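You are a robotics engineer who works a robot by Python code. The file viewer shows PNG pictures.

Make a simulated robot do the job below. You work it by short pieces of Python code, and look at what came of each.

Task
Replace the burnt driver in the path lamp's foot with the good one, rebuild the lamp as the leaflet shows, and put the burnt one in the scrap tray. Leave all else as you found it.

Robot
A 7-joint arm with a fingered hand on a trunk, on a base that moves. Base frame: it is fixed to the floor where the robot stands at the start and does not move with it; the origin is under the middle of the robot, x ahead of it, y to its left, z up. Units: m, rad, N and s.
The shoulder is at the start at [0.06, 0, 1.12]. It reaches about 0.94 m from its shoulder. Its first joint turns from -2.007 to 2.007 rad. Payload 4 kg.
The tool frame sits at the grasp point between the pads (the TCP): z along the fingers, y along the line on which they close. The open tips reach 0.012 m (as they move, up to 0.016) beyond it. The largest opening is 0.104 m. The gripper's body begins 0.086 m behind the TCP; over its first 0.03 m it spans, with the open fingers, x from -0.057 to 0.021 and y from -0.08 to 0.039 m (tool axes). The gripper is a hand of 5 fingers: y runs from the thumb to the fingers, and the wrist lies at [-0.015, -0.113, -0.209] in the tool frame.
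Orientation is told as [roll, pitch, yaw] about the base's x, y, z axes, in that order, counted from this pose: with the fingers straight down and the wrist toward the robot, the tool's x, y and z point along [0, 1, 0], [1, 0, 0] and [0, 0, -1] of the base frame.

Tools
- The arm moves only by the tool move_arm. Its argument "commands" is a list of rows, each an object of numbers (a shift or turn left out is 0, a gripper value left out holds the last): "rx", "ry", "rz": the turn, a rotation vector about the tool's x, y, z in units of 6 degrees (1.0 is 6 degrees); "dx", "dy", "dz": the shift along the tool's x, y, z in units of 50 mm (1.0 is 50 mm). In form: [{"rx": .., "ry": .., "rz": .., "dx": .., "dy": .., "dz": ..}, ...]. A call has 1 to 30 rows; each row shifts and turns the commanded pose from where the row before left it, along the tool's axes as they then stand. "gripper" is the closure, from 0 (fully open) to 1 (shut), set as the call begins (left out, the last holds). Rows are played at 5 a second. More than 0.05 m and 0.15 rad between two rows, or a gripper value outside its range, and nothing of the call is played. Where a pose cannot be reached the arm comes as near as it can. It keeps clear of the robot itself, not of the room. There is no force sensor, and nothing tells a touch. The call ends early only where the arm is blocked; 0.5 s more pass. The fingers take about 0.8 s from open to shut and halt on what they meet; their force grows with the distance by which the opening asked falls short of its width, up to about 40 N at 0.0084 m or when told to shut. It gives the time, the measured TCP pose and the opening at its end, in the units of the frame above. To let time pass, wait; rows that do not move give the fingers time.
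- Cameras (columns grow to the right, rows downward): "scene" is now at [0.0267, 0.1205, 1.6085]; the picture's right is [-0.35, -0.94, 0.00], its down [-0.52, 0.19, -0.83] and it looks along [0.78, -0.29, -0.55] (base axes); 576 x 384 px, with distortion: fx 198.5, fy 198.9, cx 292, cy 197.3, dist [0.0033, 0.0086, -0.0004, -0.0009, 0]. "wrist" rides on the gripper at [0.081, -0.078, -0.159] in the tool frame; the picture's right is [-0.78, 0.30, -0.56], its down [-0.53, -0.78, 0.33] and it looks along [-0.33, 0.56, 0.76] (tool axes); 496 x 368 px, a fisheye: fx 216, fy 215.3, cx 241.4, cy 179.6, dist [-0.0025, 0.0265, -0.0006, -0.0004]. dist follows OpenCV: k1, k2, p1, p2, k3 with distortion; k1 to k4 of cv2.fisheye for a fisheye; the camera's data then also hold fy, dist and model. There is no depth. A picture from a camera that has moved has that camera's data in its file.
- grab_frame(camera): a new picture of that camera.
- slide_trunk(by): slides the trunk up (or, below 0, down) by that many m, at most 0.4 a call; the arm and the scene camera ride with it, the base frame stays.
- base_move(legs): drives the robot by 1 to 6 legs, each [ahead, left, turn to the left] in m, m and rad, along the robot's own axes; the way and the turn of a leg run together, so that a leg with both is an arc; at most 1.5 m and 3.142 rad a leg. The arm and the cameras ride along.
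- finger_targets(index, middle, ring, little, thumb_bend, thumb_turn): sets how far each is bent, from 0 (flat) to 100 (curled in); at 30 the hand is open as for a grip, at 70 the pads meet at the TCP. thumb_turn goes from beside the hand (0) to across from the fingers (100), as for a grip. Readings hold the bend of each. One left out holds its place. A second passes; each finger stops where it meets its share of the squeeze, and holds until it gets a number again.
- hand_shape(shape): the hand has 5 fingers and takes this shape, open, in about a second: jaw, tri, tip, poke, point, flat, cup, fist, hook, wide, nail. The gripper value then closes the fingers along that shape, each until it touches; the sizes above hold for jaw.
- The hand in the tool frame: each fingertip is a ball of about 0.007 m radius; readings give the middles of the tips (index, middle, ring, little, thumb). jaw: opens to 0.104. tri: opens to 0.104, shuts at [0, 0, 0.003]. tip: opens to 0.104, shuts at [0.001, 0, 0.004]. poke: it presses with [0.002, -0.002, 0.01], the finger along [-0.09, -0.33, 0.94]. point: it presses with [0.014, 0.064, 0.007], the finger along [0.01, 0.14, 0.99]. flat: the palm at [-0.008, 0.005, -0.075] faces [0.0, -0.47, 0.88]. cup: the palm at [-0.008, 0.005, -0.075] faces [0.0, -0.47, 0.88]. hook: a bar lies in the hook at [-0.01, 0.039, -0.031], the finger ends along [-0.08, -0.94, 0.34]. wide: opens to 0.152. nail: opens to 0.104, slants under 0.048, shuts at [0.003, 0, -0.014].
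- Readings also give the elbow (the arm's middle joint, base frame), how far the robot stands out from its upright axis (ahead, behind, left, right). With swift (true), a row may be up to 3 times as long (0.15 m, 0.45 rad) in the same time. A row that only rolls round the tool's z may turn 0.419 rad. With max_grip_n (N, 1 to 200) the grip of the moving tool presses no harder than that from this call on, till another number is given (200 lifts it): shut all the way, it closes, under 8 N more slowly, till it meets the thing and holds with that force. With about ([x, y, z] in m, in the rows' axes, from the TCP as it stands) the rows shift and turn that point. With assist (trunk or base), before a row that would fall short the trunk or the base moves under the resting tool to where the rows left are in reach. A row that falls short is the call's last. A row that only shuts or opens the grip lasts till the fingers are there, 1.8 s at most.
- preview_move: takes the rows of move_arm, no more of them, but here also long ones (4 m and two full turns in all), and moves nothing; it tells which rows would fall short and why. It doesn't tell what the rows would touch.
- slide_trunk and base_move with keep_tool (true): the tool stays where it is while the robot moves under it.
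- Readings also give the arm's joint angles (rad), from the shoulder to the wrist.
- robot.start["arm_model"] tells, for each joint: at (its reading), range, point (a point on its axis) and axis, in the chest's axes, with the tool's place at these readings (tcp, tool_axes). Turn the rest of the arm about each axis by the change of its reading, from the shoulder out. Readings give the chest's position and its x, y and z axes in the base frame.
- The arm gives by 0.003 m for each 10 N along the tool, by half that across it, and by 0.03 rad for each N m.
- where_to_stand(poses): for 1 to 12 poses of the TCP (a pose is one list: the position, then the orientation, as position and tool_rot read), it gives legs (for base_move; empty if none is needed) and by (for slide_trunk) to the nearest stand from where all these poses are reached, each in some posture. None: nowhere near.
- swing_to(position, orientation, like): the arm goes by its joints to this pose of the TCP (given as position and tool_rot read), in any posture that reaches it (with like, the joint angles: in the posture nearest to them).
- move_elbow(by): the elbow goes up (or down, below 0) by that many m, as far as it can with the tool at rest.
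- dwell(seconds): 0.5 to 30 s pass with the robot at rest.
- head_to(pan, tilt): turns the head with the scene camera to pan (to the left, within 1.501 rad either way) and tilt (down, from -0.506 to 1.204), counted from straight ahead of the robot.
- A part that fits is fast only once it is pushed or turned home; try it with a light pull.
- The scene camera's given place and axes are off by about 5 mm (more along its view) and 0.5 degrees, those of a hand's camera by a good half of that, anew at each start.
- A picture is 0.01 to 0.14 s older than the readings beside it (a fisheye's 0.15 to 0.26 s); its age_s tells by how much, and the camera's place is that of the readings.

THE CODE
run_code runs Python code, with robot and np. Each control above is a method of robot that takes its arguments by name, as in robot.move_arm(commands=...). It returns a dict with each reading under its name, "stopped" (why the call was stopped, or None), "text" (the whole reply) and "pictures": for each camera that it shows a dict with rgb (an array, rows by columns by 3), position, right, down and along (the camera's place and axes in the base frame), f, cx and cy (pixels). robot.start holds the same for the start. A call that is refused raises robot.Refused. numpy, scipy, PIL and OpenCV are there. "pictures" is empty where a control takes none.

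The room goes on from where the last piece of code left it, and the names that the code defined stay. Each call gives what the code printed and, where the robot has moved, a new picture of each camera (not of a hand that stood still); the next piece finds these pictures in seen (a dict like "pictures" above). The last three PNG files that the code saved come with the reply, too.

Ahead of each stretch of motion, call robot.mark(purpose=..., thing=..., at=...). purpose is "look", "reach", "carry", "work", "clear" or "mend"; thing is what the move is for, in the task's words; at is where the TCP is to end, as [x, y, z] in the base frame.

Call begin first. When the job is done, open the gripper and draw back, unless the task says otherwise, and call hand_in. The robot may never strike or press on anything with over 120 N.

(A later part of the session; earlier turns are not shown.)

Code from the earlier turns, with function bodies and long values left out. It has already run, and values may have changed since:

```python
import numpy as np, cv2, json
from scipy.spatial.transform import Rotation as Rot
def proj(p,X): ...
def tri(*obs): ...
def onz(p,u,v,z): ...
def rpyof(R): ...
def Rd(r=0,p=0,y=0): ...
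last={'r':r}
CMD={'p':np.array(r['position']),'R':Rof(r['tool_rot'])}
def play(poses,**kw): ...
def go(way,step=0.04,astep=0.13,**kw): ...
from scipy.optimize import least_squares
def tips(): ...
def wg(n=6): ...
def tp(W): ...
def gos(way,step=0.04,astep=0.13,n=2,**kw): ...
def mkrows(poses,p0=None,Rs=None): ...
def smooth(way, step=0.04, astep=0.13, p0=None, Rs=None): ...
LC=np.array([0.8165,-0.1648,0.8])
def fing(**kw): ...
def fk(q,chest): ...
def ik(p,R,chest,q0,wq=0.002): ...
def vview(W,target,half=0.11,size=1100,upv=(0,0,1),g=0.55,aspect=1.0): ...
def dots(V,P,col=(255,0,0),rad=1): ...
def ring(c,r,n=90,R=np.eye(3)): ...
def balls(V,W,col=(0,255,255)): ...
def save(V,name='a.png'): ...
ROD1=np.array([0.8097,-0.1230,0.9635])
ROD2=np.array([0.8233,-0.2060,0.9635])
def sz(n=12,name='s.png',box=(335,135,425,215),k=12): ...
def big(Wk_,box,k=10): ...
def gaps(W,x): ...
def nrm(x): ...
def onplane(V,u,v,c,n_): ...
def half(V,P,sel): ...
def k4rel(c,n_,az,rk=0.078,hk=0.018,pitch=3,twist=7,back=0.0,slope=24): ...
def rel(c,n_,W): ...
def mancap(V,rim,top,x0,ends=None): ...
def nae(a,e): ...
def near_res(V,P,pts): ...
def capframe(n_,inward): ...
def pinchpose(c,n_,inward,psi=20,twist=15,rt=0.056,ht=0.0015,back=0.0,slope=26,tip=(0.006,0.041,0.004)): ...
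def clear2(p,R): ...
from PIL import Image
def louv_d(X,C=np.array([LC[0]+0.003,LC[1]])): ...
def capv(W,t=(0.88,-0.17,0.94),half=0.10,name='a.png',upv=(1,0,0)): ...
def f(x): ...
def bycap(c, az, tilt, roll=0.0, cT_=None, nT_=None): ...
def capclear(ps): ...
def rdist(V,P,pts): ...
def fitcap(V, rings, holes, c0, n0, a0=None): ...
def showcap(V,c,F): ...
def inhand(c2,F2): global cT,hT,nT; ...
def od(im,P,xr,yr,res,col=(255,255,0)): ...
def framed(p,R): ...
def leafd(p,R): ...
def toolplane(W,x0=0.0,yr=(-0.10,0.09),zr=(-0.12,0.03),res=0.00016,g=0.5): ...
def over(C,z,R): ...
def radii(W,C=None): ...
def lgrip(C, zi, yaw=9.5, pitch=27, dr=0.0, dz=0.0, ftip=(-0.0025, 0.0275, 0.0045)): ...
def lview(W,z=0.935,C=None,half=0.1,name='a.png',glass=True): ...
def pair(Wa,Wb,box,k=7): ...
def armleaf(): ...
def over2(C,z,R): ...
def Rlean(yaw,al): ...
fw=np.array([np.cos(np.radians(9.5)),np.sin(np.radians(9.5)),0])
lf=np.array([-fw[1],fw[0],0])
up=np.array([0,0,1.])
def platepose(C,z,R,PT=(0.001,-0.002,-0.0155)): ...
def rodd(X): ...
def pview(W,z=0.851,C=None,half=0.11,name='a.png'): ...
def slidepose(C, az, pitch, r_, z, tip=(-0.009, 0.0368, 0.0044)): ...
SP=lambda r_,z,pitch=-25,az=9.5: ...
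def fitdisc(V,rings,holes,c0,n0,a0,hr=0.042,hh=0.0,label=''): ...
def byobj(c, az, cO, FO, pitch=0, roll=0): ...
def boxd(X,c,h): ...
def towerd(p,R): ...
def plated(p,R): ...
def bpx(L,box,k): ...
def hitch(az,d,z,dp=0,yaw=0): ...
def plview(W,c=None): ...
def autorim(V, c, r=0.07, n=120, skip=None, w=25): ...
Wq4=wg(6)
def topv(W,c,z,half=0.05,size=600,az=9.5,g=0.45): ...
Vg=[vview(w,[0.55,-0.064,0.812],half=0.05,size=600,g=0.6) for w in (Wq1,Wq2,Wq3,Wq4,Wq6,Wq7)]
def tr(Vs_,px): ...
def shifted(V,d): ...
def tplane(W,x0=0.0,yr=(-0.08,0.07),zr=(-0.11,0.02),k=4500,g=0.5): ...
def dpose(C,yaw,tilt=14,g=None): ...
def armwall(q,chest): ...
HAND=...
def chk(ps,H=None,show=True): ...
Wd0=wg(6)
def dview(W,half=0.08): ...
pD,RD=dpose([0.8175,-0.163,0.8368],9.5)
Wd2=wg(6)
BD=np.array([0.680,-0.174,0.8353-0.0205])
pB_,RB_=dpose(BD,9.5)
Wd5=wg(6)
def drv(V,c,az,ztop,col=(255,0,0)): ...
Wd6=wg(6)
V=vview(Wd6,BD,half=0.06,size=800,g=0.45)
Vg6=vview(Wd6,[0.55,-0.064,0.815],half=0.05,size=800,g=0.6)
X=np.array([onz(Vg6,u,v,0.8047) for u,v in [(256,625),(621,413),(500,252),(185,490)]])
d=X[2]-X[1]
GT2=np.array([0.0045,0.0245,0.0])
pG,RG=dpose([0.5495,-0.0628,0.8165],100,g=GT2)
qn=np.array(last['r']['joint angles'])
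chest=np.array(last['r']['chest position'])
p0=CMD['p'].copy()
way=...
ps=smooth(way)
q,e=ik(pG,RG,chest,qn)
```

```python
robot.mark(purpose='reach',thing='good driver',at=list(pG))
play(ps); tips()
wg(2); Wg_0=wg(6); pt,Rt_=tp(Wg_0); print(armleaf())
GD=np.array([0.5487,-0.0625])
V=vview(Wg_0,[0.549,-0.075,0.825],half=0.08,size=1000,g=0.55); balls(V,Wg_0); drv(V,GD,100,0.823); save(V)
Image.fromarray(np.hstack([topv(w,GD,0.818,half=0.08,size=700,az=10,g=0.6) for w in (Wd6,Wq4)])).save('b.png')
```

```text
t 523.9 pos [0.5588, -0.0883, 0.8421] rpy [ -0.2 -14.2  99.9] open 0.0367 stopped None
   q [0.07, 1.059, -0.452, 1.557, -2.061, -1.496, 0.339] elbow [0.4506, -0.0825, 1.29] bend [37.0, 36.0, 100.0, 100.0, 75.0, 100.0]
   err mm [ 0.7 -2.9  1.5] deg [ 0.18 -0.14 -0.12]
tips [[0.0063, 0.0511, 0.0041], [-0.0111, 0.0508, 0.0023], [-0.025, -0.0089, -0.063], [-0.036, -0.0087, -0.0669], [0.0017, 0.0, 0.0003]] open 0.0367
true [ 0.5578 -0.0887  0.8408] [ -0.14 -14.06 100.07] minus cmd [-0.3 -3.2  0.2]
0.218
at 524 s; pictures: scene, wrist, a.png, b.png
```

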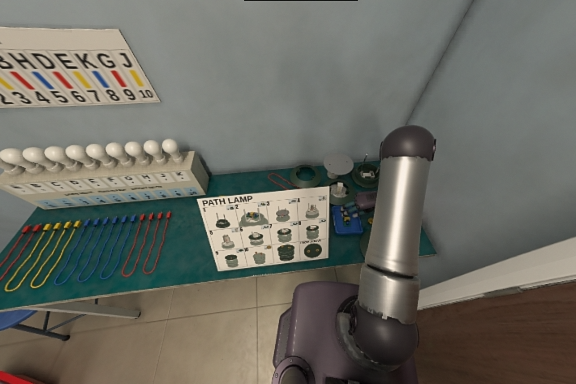

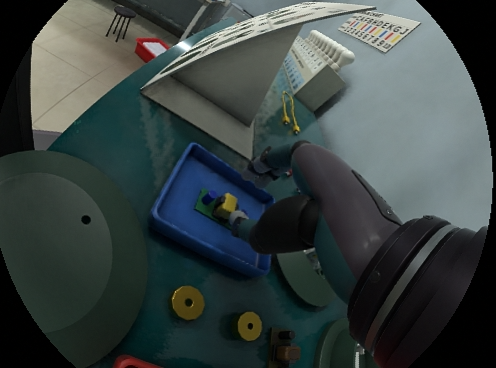

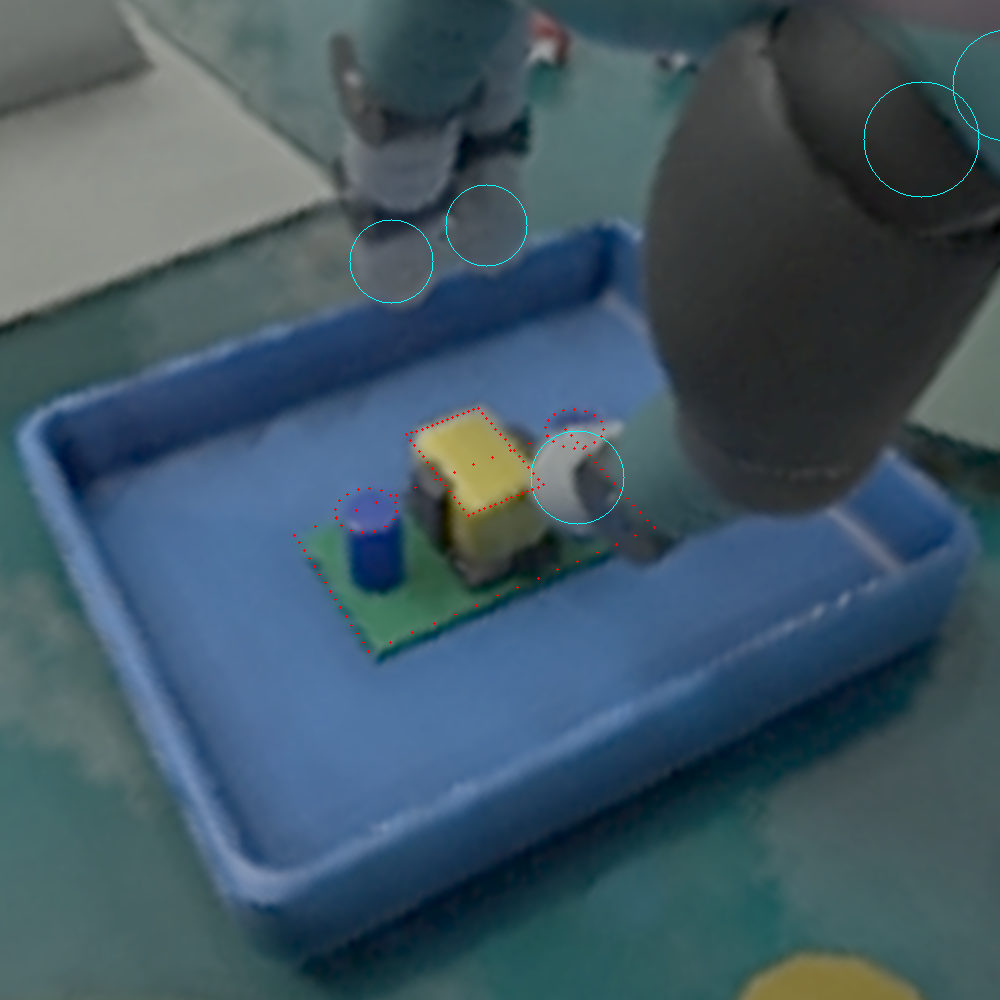

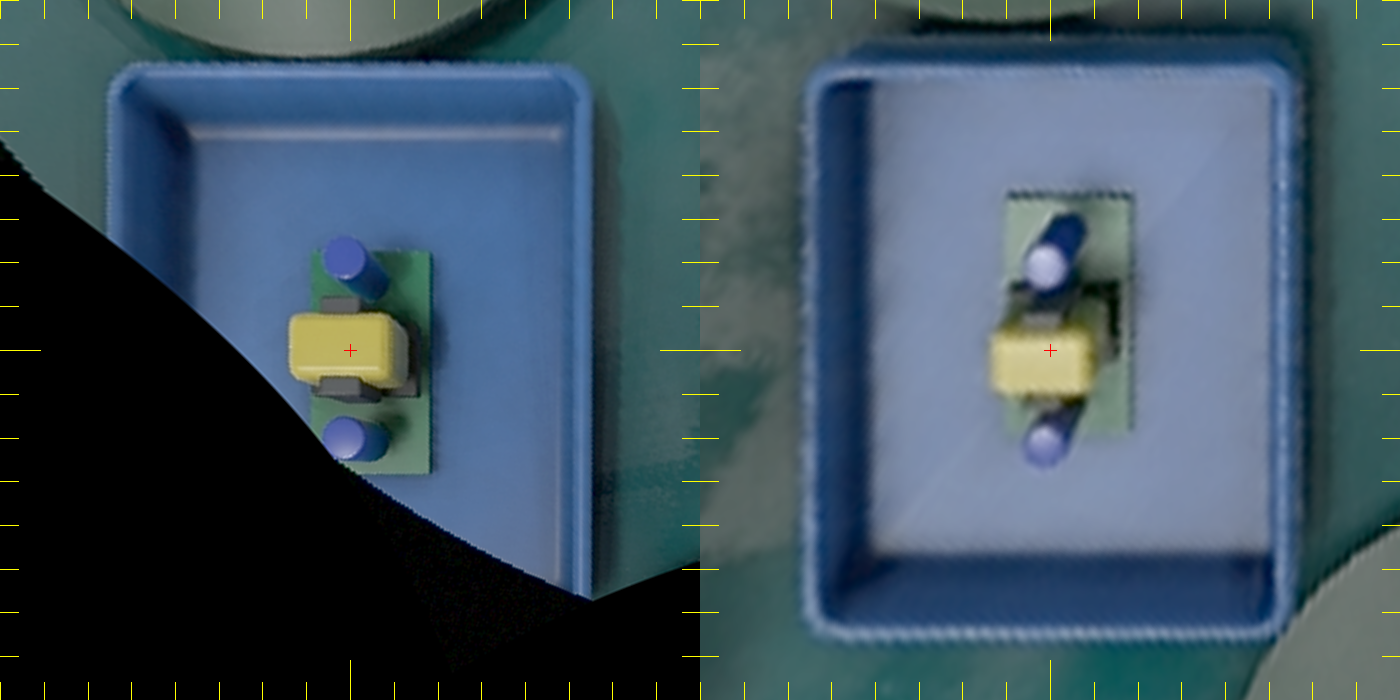

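```python
pG,RG=dpose([0.549,-0.0602,0.8155],100,g=GT2)
robot.mark(purpose='reach',thing='good driver',at=list(pG))
r=gos([(pG+[0,0,0.012],RG,0.012),(pG,RG,0.006)],n=1)
wg(2); Wg_1=wg(6); pt,Rt_=tp(Wg_1)
V=vview(Wg_1,[0.549,-0.066,0.818],half=0.05,size=800,g=0.55); balls(V,Wg_1); drv(V,GD,100,0.823)
f1=np.array([np.cos(np.radians(100)),np.sin(np.radians(100)),0]); l1=np.cross(up,f1)
X=pt+np.array(last['r']['fingertips'])@Rt_.T; Xc=X-[GD[0],GD[1],0]; print((Xc@f1).round(4),(Xc@l1).round(4),X[:,2].round(4)); save(V)
```

```text
t 525.6 pos [0.5581, -0.0855, 0.8099] rpy [ -0.1 -14.2  99.9] open 0.0326 stopped None
   q [0.077, 1.131, -0.433, 1.531, -2.035, -1.463, 0.311] elbow [0.4615, -0.0844, 1.2654] bend [37.0, 36.0, 100.0, 100.0, 76.0, 100.0]
   err mm [ 0.5 -2.7  0.3] deg [ 0.16 -0.03 -0.09]
true [ 0.5571 -0.0856  0.8092] [ 1.000e-02 -1.409e+01  9.992e+01] minus cmd [-0.4 -2.7 -0.3]
[ 0.0264  0.0256 -0.0482 -0.049  -0.0212] [ 0.0019 -0.0155 -0.0293 -0.0403 -0.0017] [0.8177 0.8194 0.8682 0.872  0.8135]
at 526 s; pictures: scene, wrist, a.png
```

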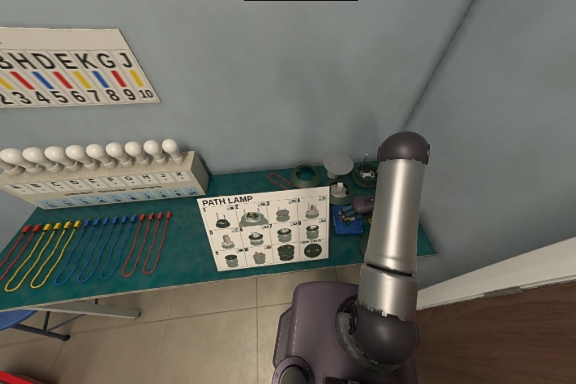

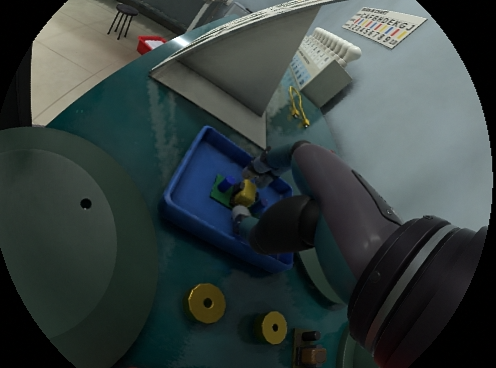

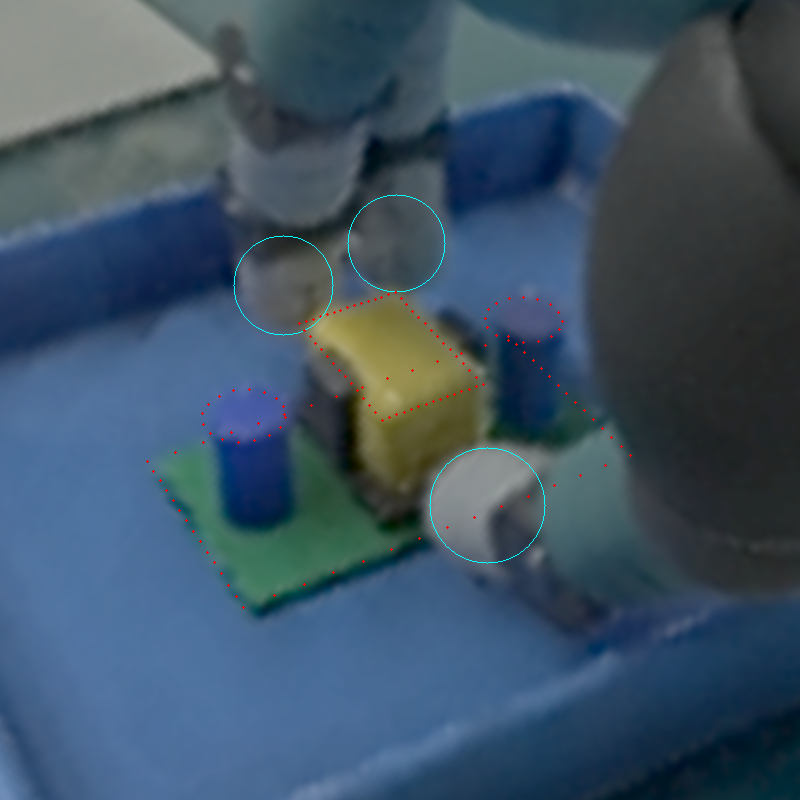

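```python
robot.mark(purpose='reach',thing='good driver',at=list(pG))
fing(index=52,thumb_bend=80)
wg(2); Wg_2=wg(4)
robot.mark(purpose='carry',thing='good driver',at=list(pD))
r=go([(pG+[0,0,0.008],RG,0.004),(pG+[0.002,-0.002,0.03],RG,0.012)]); tips()
wg(2); Wg_3=wg(6); pt,Rt_=tp(Wg_3)
Va=vview(Wg_2,[0.549,-0.066,0.818],half=0.05,size=800,g=0.55); drv(Va,GD,100,0.823)
V=vview(Wg_3,[0.551,-0.068,0.848],half=0.05,size=800,g=0.55); balls(V,Wg_3); drv(V,GD+0.002*np.array([1,-1]),100,0.853); save([Va,V])
```

```text
bend [43.0, 36.0, 100.0, 100.0, 80.0, 100.0] open 0.0193 
  tips [[0.0082, 0.0422, 0.0049], [-0.0111, 0.0508, 0.0023], [-0.025, -0.0089, -0.063], [-0.036, -0.0087, -0.0669], [0.0021, 0.0093, -0.0045]] 
  span [0.0348 0.0441 0.067  0.0753]
t 528.1 pos [0.5602, -0.0854, 0.8398] rpy [ -0.1 -14.   99.9] open 0.0193 stopped None
   q [0.065, 1.063, -0.452, 1.552, -2.054, -1.494, 0.346] elbow [0.4522, -0.0806, 1.2903] bend [43.0, 36.0, 100.0, 100.0, 80.0, 100.0]
   err mm [ 0.6 -0.6  0.2] deg [ 0.05 -0.05 -0.15]
tips [[0.0082, 0.0422, 0.0049], [-0.0111, 0.0508, 0.0023], [-0.025, -0.0089, -0.063], [-0.036, -0.0087, -0.0669], [0.0021, 0.0093, -0.0045]] open 0.0193
true [ 0.5587 -0.0854  0.8406] [ 1.000e-02 -1.402e+01  9.993e+01] minus cmd [-0.9 -0.6  1. ]
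at 528 s; pictures: scene, wrist, a.png
```

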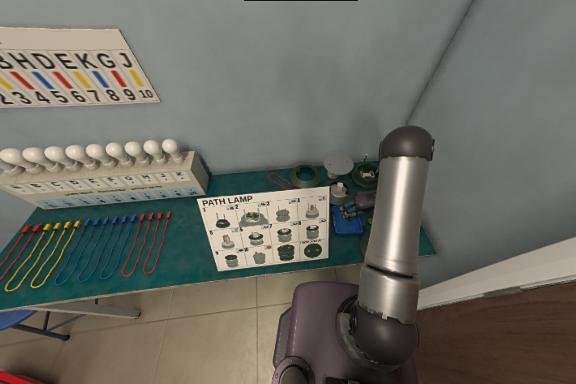

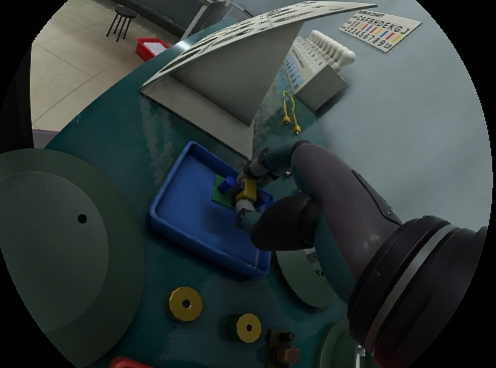

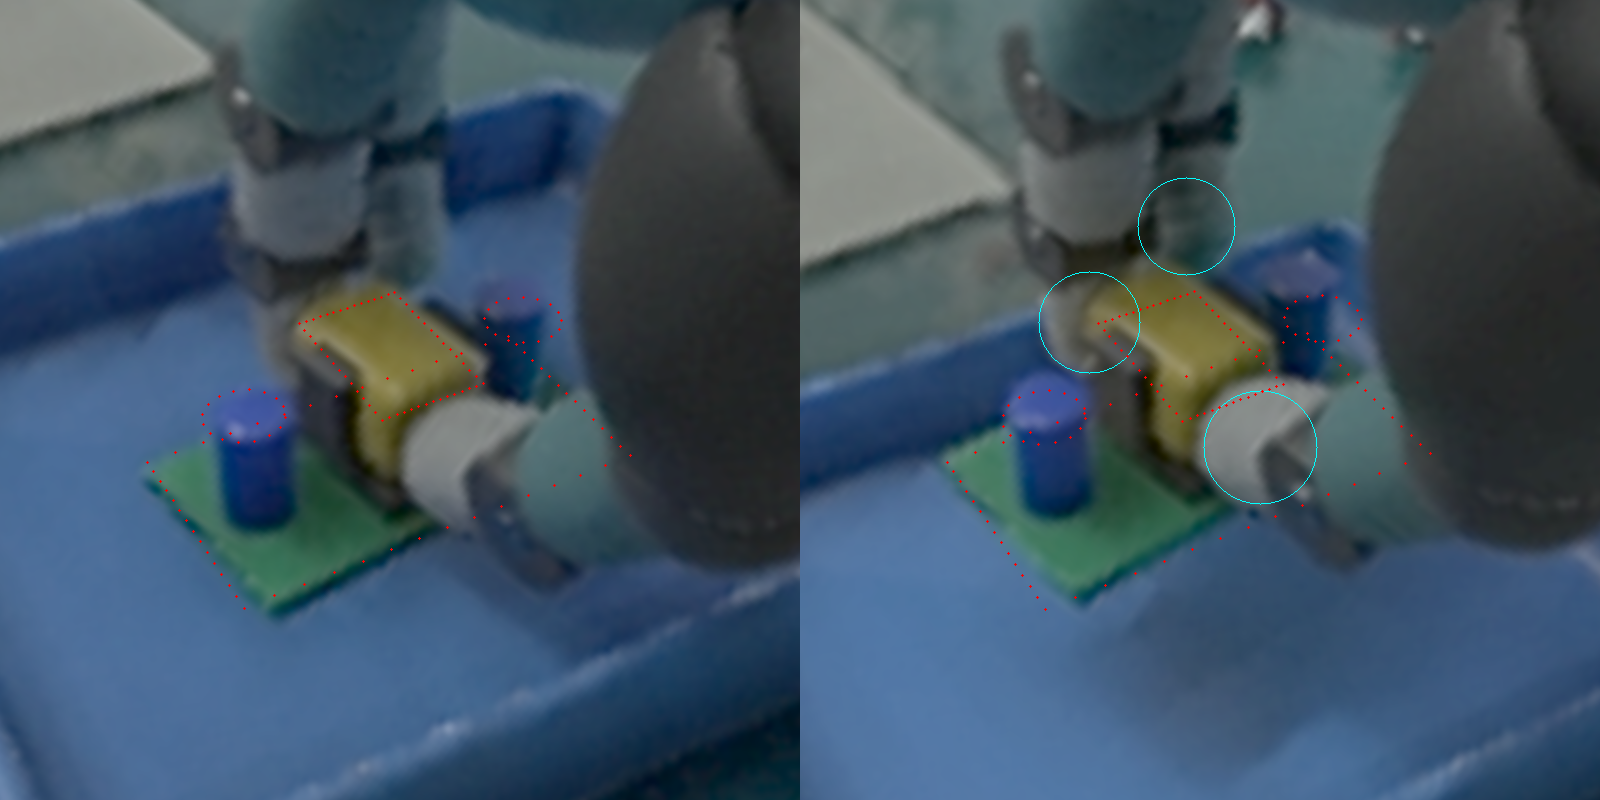

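```python
DM={'NL':(-0.0147,0.0278,0),'FL':(0.0147,0.0278,0),'cL':(0,0.02,0.0155),'cR':(0,-0.02,0.0155),'bL':(0,0.02,0),'T':(0,0,0.0178),'NR':(-0.0147,-0.0278,0),'FR':(0.0147,-0.0278,0)}
def fitdrv(V,pts,edge=None,c0=None,az=100,mid=None,show=True):
    def un(x): return x[:3],Rot.from_euler('ZYX',x[3:6],degrees=True).as_matrix()
    def f(x):
        c,F=un(x); r=[proj(V,c+F@np.array(DM[k]))[0]-np.array(v) for k,v in pts.items()]
        if edge is not None: r.append(rdist(V,c+np.linspace(DM['NL'],DM['NR'],200)@F.T,np.array(edge,float)))
        if mid is not None: r.append([(F.T@(mid-c))[0]*4000])
        return np.concatenate(r)
    so=least_squares(f,np.r_[c0,az,0,0],x_scale=[.001]*3+[1]*3); c,F=un(so.x)
    if show: print('c',c.round(4),'yaw,pitch,roll',so.x[3:].round(1),'rms',np.sqrt((so.fun**2).mean()).round(2))
    return c,F
V1=vview(Wg_1,[0.549,-0.066,0.818],half=0.05,size=800,g=0.55)
fitdrv(V1,{'NL':(259,608),'FL':(151,462),'cL':(250,415),'cR':(527,318),'bL':(256,504),'T':(392,350)},[(340,572),(415,540)],[0.549,-0.063,0.805])
X=pt+np.array(last['r']['fingertips'])@Rt_.T; mid=(X[0]+X[4])/2
cD,FD=fitdrv(V,{'NL':(283,597),'FL':(139,456),'cL':(246,398),'cR':(502,272),'bL':(255,492),'T':(378,322)},[(360,553),(425,512)],[0.551,-0.063,0.835],mid=mid)
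for k in (0,4): print((FD.T@(X[k]-cD)).round(4))
cDt,FDt=Rt_.T@(cD-pt),Rt_.T@FD
V=vview(Wg_3,[0.551,-0.068,0.848],half=0.05,size=1000,g=0.55)
def drv2(V,c,F,col=(255,0,0)):
    t=np.linspace(-1,1,15)[:,None]; f_,l_,u_=F.T
    for hw,hl,dz in ((0.0147,0.0278,0),(0.011,0.007,0.0178)):
        for s in (1,-1):
            dots(V,c+dz*u_+s*hw*f_+t*hl*l_,col); dots(V,c+dz*u_+s*hl*l_+t*hw*f_,col)
    for s in (1,-1): dots(V,ring(c+s*0.02*l_+0.0155*u_,0.0047,16,F),col)
drv2(V,cD,FD); save(V)
```

```text
c [ 0.5491 -0.0624  0.8056] yaw,pitch,roll [102.4  -1.1   1.1] rms 2.11
c [ 0.5507 -0.0626  0.8389] yaw,pitch,roll [109.2   2.6  -0.5] rms 5.83
[0.0184 0.0012 0.008 ]
[-0.0164  0.0007  0.0076]
at 528 s; pictures: a.png
```

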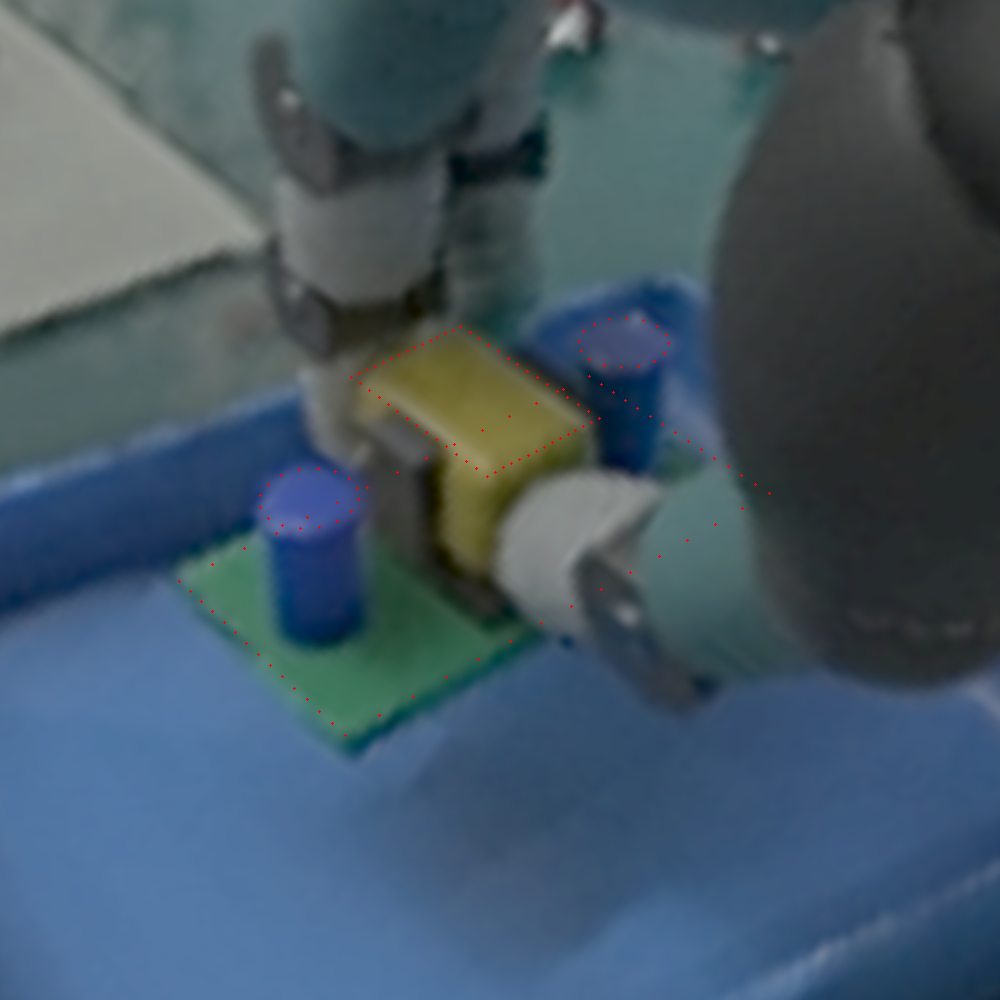

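```python
Va=vview(Wg_1,[0.549,-0.066,0.812],half=0.035,size=900,g=0.55); Vb=vview(Wg_3,[0.551,-0.066,0.843],half=0.035,size=900,g=0.55)
save([Va,Vb])
```

```text
at 528 s; pictures: a.png
```

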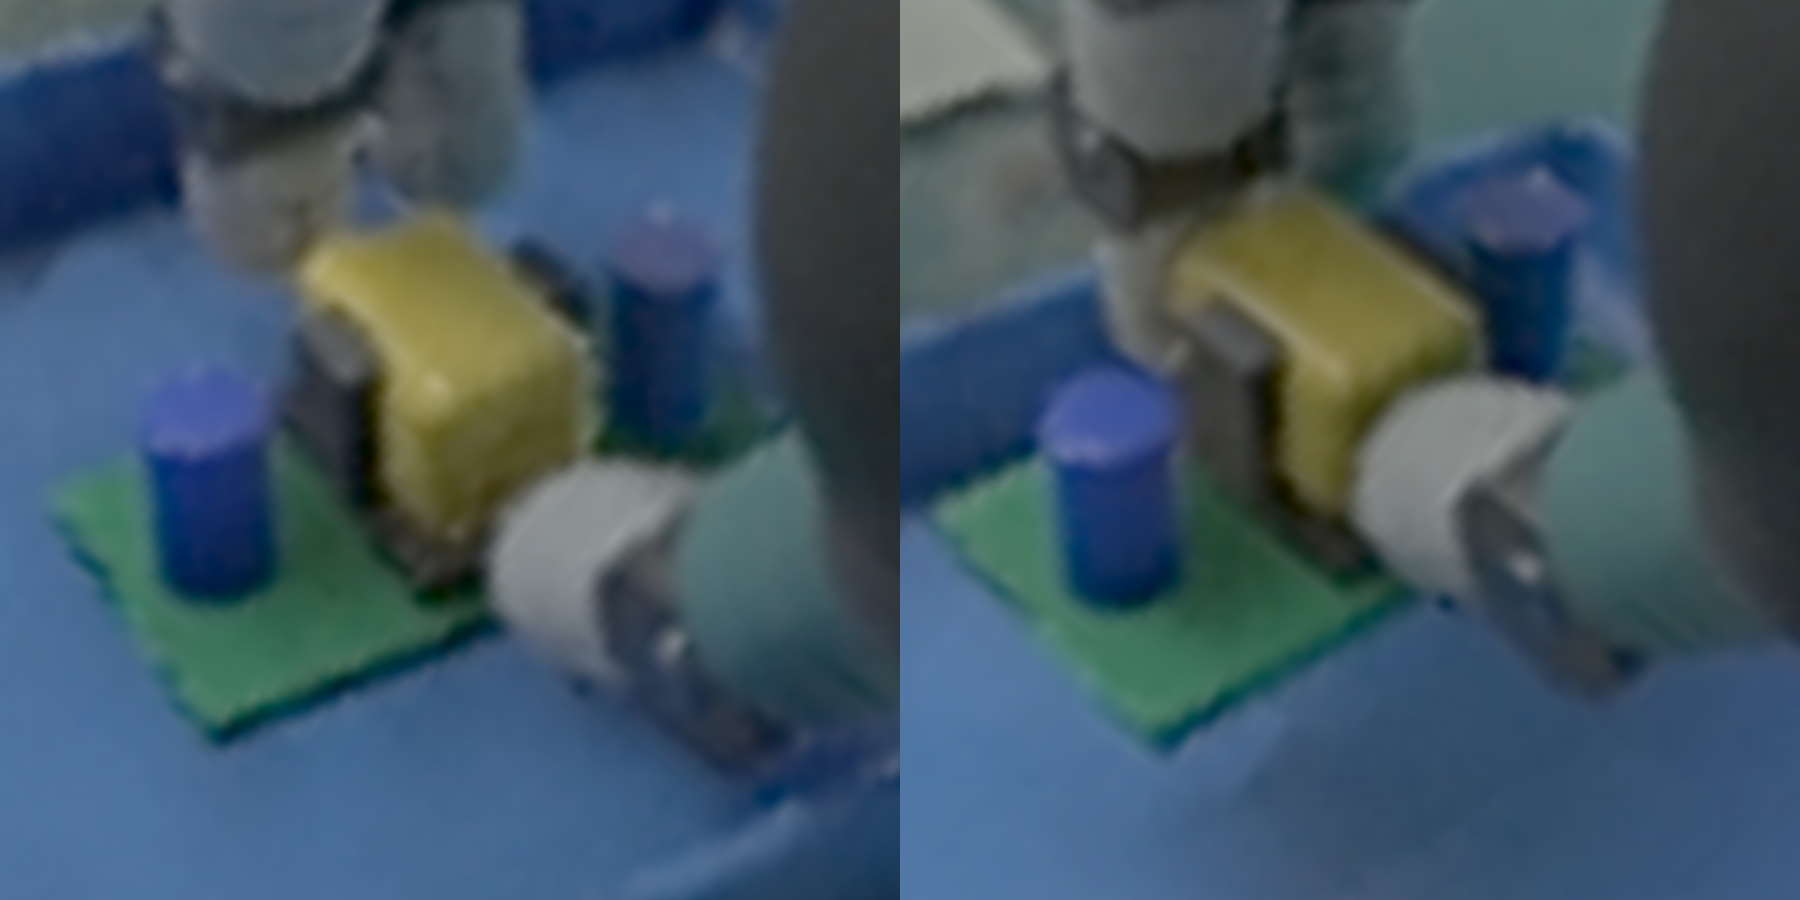

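```python
A_={'NL':(218,722),'FL':(45,495),'cL':(205,412),'cR':(663,250),'bL':(218,556),'T':(445,305)}
B_={'NL':(262,732),'FL':(25,510),'cL':(210,415),'cR':(624,208),'bL':(224,565),'T':(420,285)}
F0=Rot.from_euler('z',100.2,degrees=True).as_matrix(); zP=0.8049
hs={'NL':0,'FL':0,'cL':0.0153,'cR':0.0153,'bL':0,'T':0.0175}
Pw={k:onz(Va,*A_[k],zP+hs[k]) for k in A_}; c0=(Pw['cL']+Pw['cR'])/2; c0[2]=zP; print(c0)
for k in A_: DM[k]=tuple((F0.T@(Pw[k]-c0)).round(4)); print(k,DM[k])
e=np.array([F0.T@(onz(Va,u,v,zP)-c0) for u,v in [(350,672),(480,618)]]); print(e); DM['NR']=(e[1,0],-0.0278,0)
for m in (None,mid):
    cD,FD=fitdrv(Vb,B_,[(380,660),(495,590)],[0.551,-0.063,0.835],mid=m)
    for k in (0,4): print((FD.T@(X[k]-cD)).round(4))
cDt,FDt=Rt_.T@(cD-pt),Rt_.T@FD
```

```text
[ 0.5501 -0.0612  0.8049]
NL (np.float64(-0.0157), np.float64(0.0276), np.float64(0.0))
FL (np.float64(0.0138), np.float64(0.0289), np.float64(0.0))
cL (np.float64(-0.0002), np.float64(0.0204), np.float64(0.0153))
cR (np.float64(0.0002), np.float64(-0.0204), np.float64(0.0153))
bL (np.float64(0.0005), np.float64(0.0199), np.float64(0.0))
T (np.float64(-0.0), np.float64(-0.0002), np.float64(0.0175))
[[-0.01586227  0.01687568  0.        ]
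 [-0.01556426  0.00554381  0.        ]]
c [ 0.5509 -0.0602  0.8378] yaw,pitch,roll [109.4  -1.9  -0.8] rms 3.72
[0.0168 0.0021 0.0077]
[-0.0179  0.0017  0.01  ]
c [ 0.5505 -0.0614  0.8384] yaw,pitch,roll [ 1.099e+02 -1.000e-01  1.000e+00] rms 4.41
[0.0176 0.0014 0.0076]
[-0.0172  0.0013  0.0088]
at 528 s; pictures: none, as the robot has not moved
```

```python
FDt=Rt_.T@Rot.from_euler('ZYX',[109.7,-0.8,0],degrees=True).as_matrix()
def bydrv(c,az=9.5,pitch=0,roll=0):
    R=Rot.from_euler('ZYX',[az,pitch,roll],degrees=True).as_matrix()@FDt.T; return np.array(c,float)-R@cDt,R
CR=np.array([0.8173,-0.1630])
p1,R1_=bydrv([CR[0],CR[1],0.833]); print(p1,np.degrees(rpyof(R1_)))
way=[bydrv([0.575,-0.085,0.858],85),bydrv([0.66,-0.145,0.868],40),bydrv([0.745,-0.172,0.866],13)+(0.035,),bydrv([0.80,-0.166,0.858],9.5)+(0.02,),bydrv([CR[0],CR[1],0.846])+(0.012,),(p1,R1_,0.007)]
ps=smooth(way); chk(ps,HAND[HAND[:,2]<-0.085]); print(robot.preview_move(commands=mkrows(ps))['text'])
robot.mark(purpose='carry',thing='good driver',at=list(p1-[0,0,0.01]))
play(ps+[ps[-1]]); tips()
wg(2); Wg_4=wg(8); pt,Rt_=tp(Wg_4)
V=vview(Wg_4,[LC[0]-0.005,LC[1]+0.005,0.832],half=0.045,size=1100,g=0.42)
def crad(V,c=CR,z=0.826,col=(0,255,255)):
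    t=np.linspace(-1,1,21)[:,None]; c=np.array([c[0],c[1],z])
    for hw,hl in ((0.019,0.032),):
        for s in (1,-1): dots(V,c+s*hw*fw+t*hl*lf,col); dots(V,c+s*hl*lf+t*hw*fw,col)
V0_=dict(V); V0_['rgb']=V['rgb'].copy(); drv2(V,pt+Rt_@cDt,Rt_@FDt); crad(V,[0.8172,-0.1642]); save(V)
```

```text
[ 0.79225382 -0.16681518  0.83556418] [ -0.12865591 -13.22841387  -0.23921101]
20 {'plate': (0.069, 19), 'tower': (0.081, 19), 'rods': (0.016, 18), 'foot': (0.07, 19), 'back': (0.131, 18), 'right': (0.088, 3), 'leaf': (0.139, 11)}
every row is in reach
fingertips at the last pose, as now bent (base frame): [[0.835, -0.16, 0.841], [0.843, -0.179, 0.845], [0.769, -0.193, 0.896], [0.768, -0.204, 0.9], [0.801, -0.166, 0.844]]
t 532.5 pos [0.7931, -0.1673, 0.8369] rpy [  0.1 -13.3  -0.3] open 0.0189 stopped None
   q [-0.026, 1.07, -0.401, 1.504, -0.831, -0.48, 0.946] elbow [0.4539, -0.0528, 1.2881] bend [43.0, 36.0, 100.0, 100.0, 80.0, 100.0]
   err mm [ 0.8 -0.5  1.3] deg [ 0.24 -0.07 -0.05]
tips [[0.0082, 0.0422, 0.0049], [-0.0111, 0.0508, 0.0023], [-0.025, -0.0089, -0.063], [-0.036, -0.0087, -0.0669], [0.0021, 0.0093, -0.0045]] open 0.0189
true [ 0.7915 -0.1676  0.837 ] [  0.04 -13.24  -0.24] minus cmd [-0.8 -0.8  1.4]
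at 533 s; pictures: scene, wrist, a.png
```

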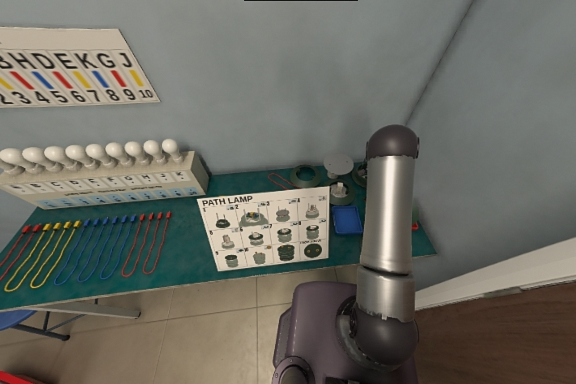

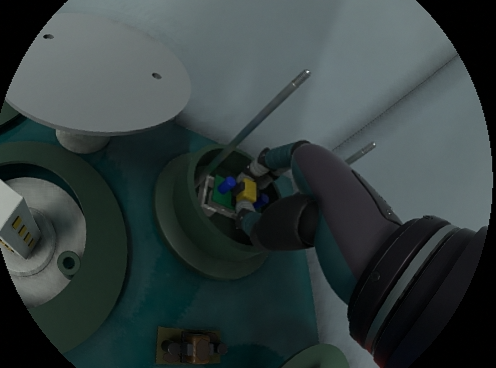

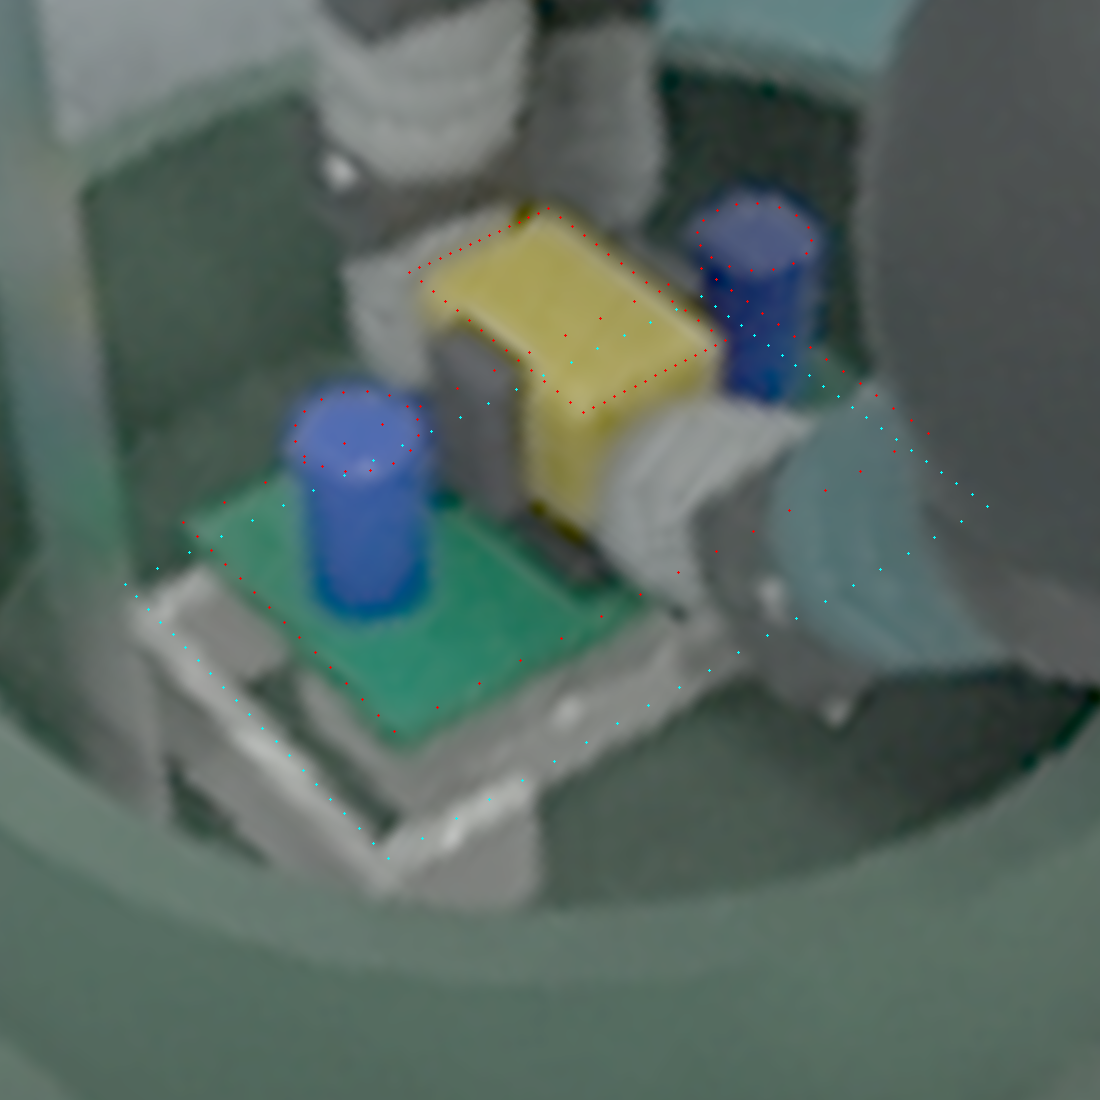

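```python
V=V0_
c_=pt+Rt_@cDt; print('board top centre',c_.round(4))
Pc=np.array([onz(V,u,v,c_[2]) for u,v in [(185,525),(405,742),(640,600)]]); print('board',((Pc-LC)@fw).round(4),((Pc-LC)@lf).round(4))
for z in (0.821,0.823,0.825):
    P_=np.array([onz(V,u,v,z) for u,v in [(128,610),(378,885),(535,800),(386,845),(165,612)]]); print(z,((P_-LC)@fw).round(4),((P_-LC)@lf).round(4))
V2=vview(Wg_4,[LC[0]-0.01,LC[1],0.85],half=0.08,size=1000,g=0.45)
for r_ in (0.052,0.056): dots(V2,ring([LC[0],LC[1],0.8435],r_,120))
for Rr in (ROD1,ROD2): dots(V2,[[Rr[0],Rr[1],z] for z in np.arange(0.815,0.966,0.01)],(255,255,0),2)
save(V2)
Vo=vview(Wd2,[LC[0]-0.01,LC[1],0.85],half=0.06,size=1000); Vo1=vview(Wd0,[LC[0]-0.03,LC[1],0.86],half=0.1,size=1000)
print(tri((V,128,610),(Vo,190,602),(Vo1,316,516)),tri((V,378,885),(Vo,316,785),(Vo1,368,614)))
```

```text
board top centre [ 0.8165 -0.1638  0.8345]
board [ 0.0146 -0.0159 -0.0151] [0.0288 0.0288 0.0054]
0.821 [ 0.0216 -0.0164 -0.0171 -0.0135  0.0195] [0.0317 0.0323 0.0175 0.0295 0.0293]
0.823 [ 0.0197 -0.0178 -0.0184 -0.0149  0.0176] [0.0326 0.0332 0.0186 0.0305 0.0302]
0.825 [ 0.0179 -0.0191 -0.0198 -0.0164  0.0158] [0.0334 0.0341 0.0196 0.0313 0.0311]
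(array([ 0.8292, -0.1294,  0.826 ]), [0.0012, 0.0007, 0.0006]) (array([ 0.7951, -0.1363,  0.8233]), [0.0018, 0.0002, 0.0018])
at 533 s; pictures: a.png
```

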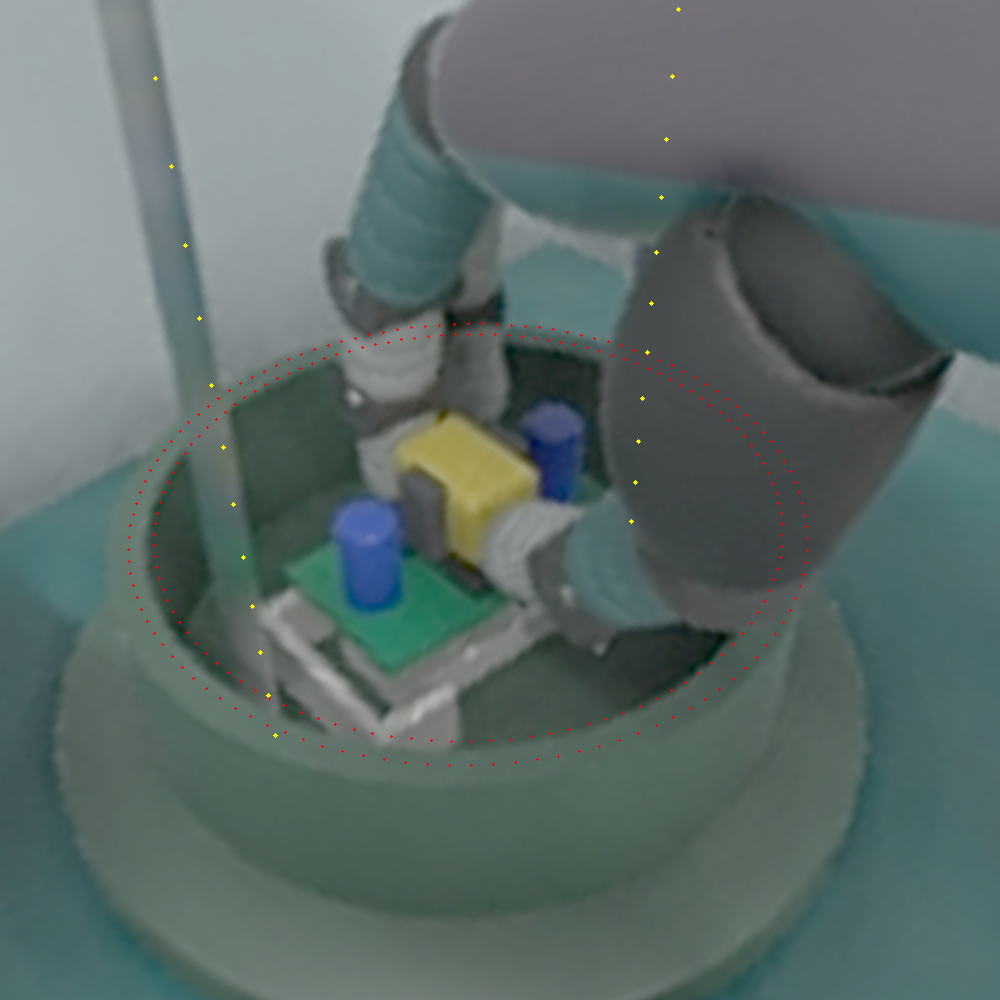

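```python
CR2=CR+(0.0013*fw+0.0005*lf)[:2]
robot.mark(purpose='carry',thing='good driver',at=list(bydrv([CR2[0],CR2[1],0.8205],8.7)[0]))
gos([bydrv([CR2[0],CR2[1],0.8245],8.7)+(0.004,)],n=1)
def cview(n=8):
    global pt,Rt_
    wg(2); W=wg(n); pt,Rt_=tp(W); V=vview(W,[LC[0]-0.005,LC[1]+0.005,0.828],half=0.045,size=1100,g=0.42); save(V); print('board',(pt+Rt_@cDt).round(4)); return W,V
Wg_5,V=cview()
```

```text
t 533.5 pos [0.794, -0.166, 0.8295] rpy [  0.1 -13.3  -1. ] open 0.0189 stopped None
   q [-0.037, 1.091, -0.408, 1.496, -0.789, -0.476, 0.93] elbow [0.4556, -0.0487, 1.281] bend [43.0, 36.0, 100.0, 100.0, 80.0, 100.0]
   err mm [ 0.6 -0.2  2.4] deg [ 0.18 -0.07  0.05]
true [ 0.7921 -0.1676  0.8297] [-1.000e-02 -1.323e+01 -1.090e+00] minus cmd [-1.3 -1.9  2.6]
board [ 0.8172 -0.1642  0.8271]
at 533 s; pictures: scene, wrist, a.png
```

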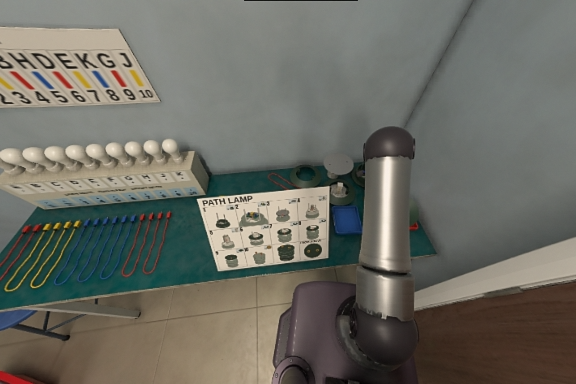

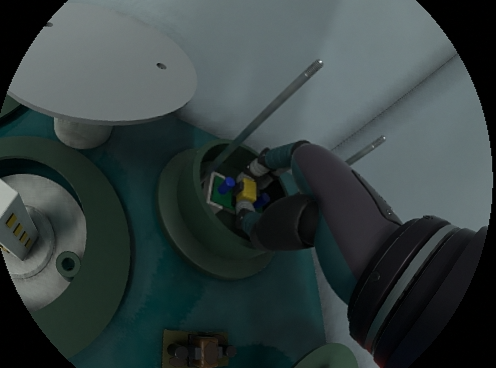

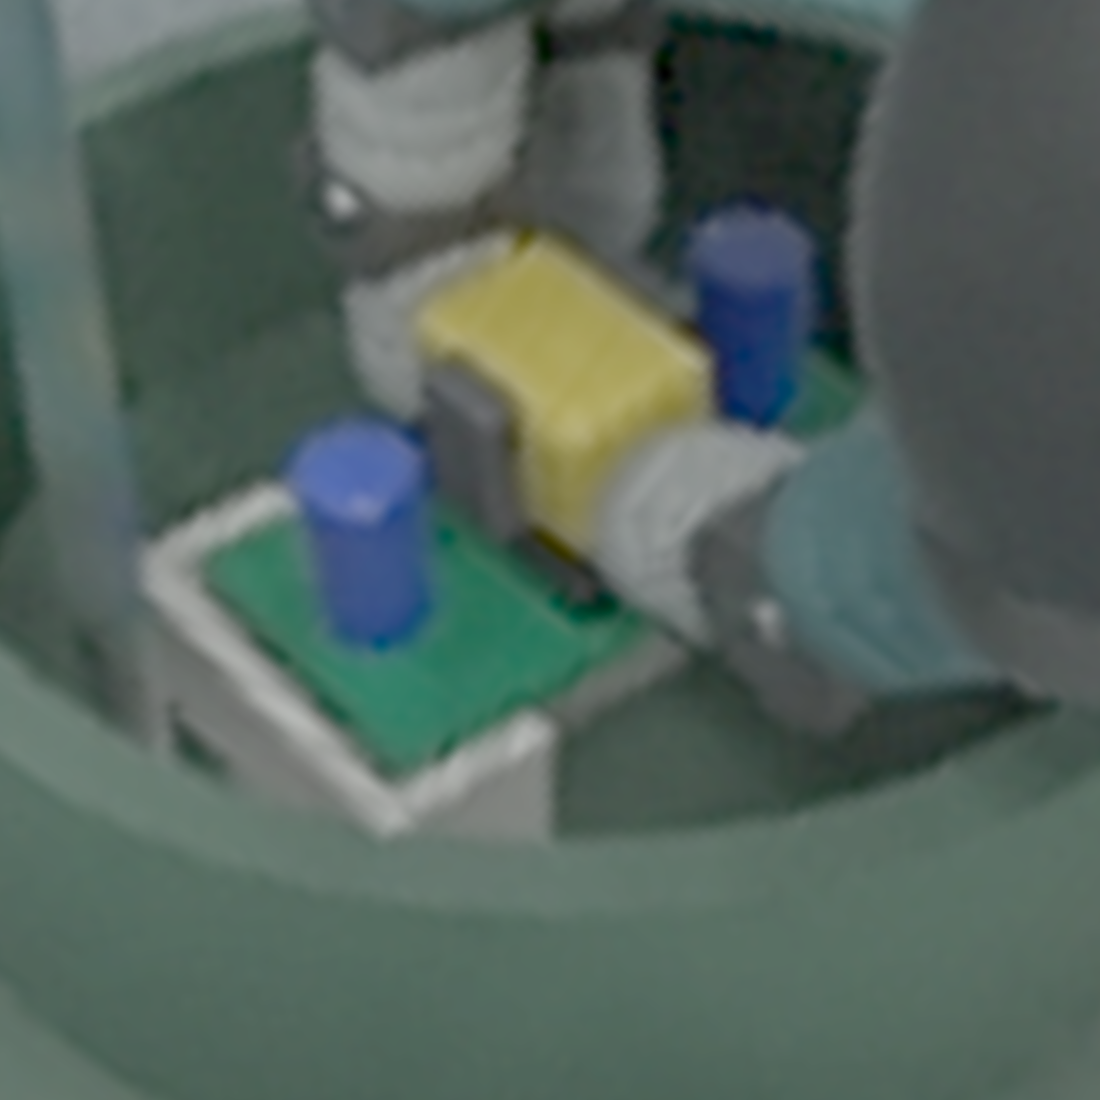

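```python
Image.fromarray(np.hstack([big(Wg_4,(198,165,278,225),11),big(Wg_5,(198,165,278,225),11)])).save('a.png')
V4=vview(Wg_4,[LC[0]-0.005,LC[1]+0.005,0.832],half=0.045,size=1100,g=0.42)
c4,F4=fitdrv(V4,{'NL':(405,738),'FL':(185,525),'cL':(362,432),'cR':(755,232),'bL':(372,585),'T':(567,308)},[(520,668),(620,607)],[0.8165,-0.164,0.834],az=9.5)
c5,F5=fitdrv(V,{'NL':(398,775),'FL':(200,565),'cL':(360,470),'cR':(750,248),'bL':(375,612),'T':(565,335)},[(570,685),(640,635)],[0.8165,-0.164,0.827],az=9.5)
for z in (0.823,0.825,0.827):
    P_=np.array([onz(V,u,v,z) for u,v in [(140,562),(392,835),(550,728),(400,795),(185,565)]]); print(z,((P_-LC)@fw).round(4),((P_-LC)@lf).round(4))
    P_=np.array([onz(V,u,v,z) for u,v in [(200,565),(398,775),(640,635)]]); print('   board',((P_-LC)@fw).round(4),((P_-LC)@lf).round(4))
sz(10,'s.png',(345,150,395,195),16)
```

```text
c [ 0.8182 -0.1649  0.8331] yaw,pitch,roll [ 9.5 -0.7 -0.5] rms 4.75
c [ 0.8158 -0.1641  0.8282] yaw,pitch,roll [ 9.3  1.3 -1.9] rms 7.57
0.823 [ 0.0208 -0.0169 -0.0159 -0.0142  0.0181] [0.0301 0.0316 0.0154 0.0287 0.0273]
   board [ 0.0173 -0.0123 -0.0125] [0.0263 0.0276 0.0031]
0.825 [ 0.0189 -0.0184 -0.0174 -0.0156  0.0162] [0.031  0.0326 0.0166 0.0298 0.0283]
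   board [ 0.0153 -0.0139 -0.0141] [0.0273 0.0287 0.0045]
0.827 [ 0.0168 -0.0198 -0.0188 -0.0171  0.0142] [0.0321 0.0335 0.0178 0.0307 0.0294]
   board [ 0.0135 -0.0154 -0.0155] [0.0284 0.0297 0.0058]
at 533 s; pictures: a.png, s.png
```

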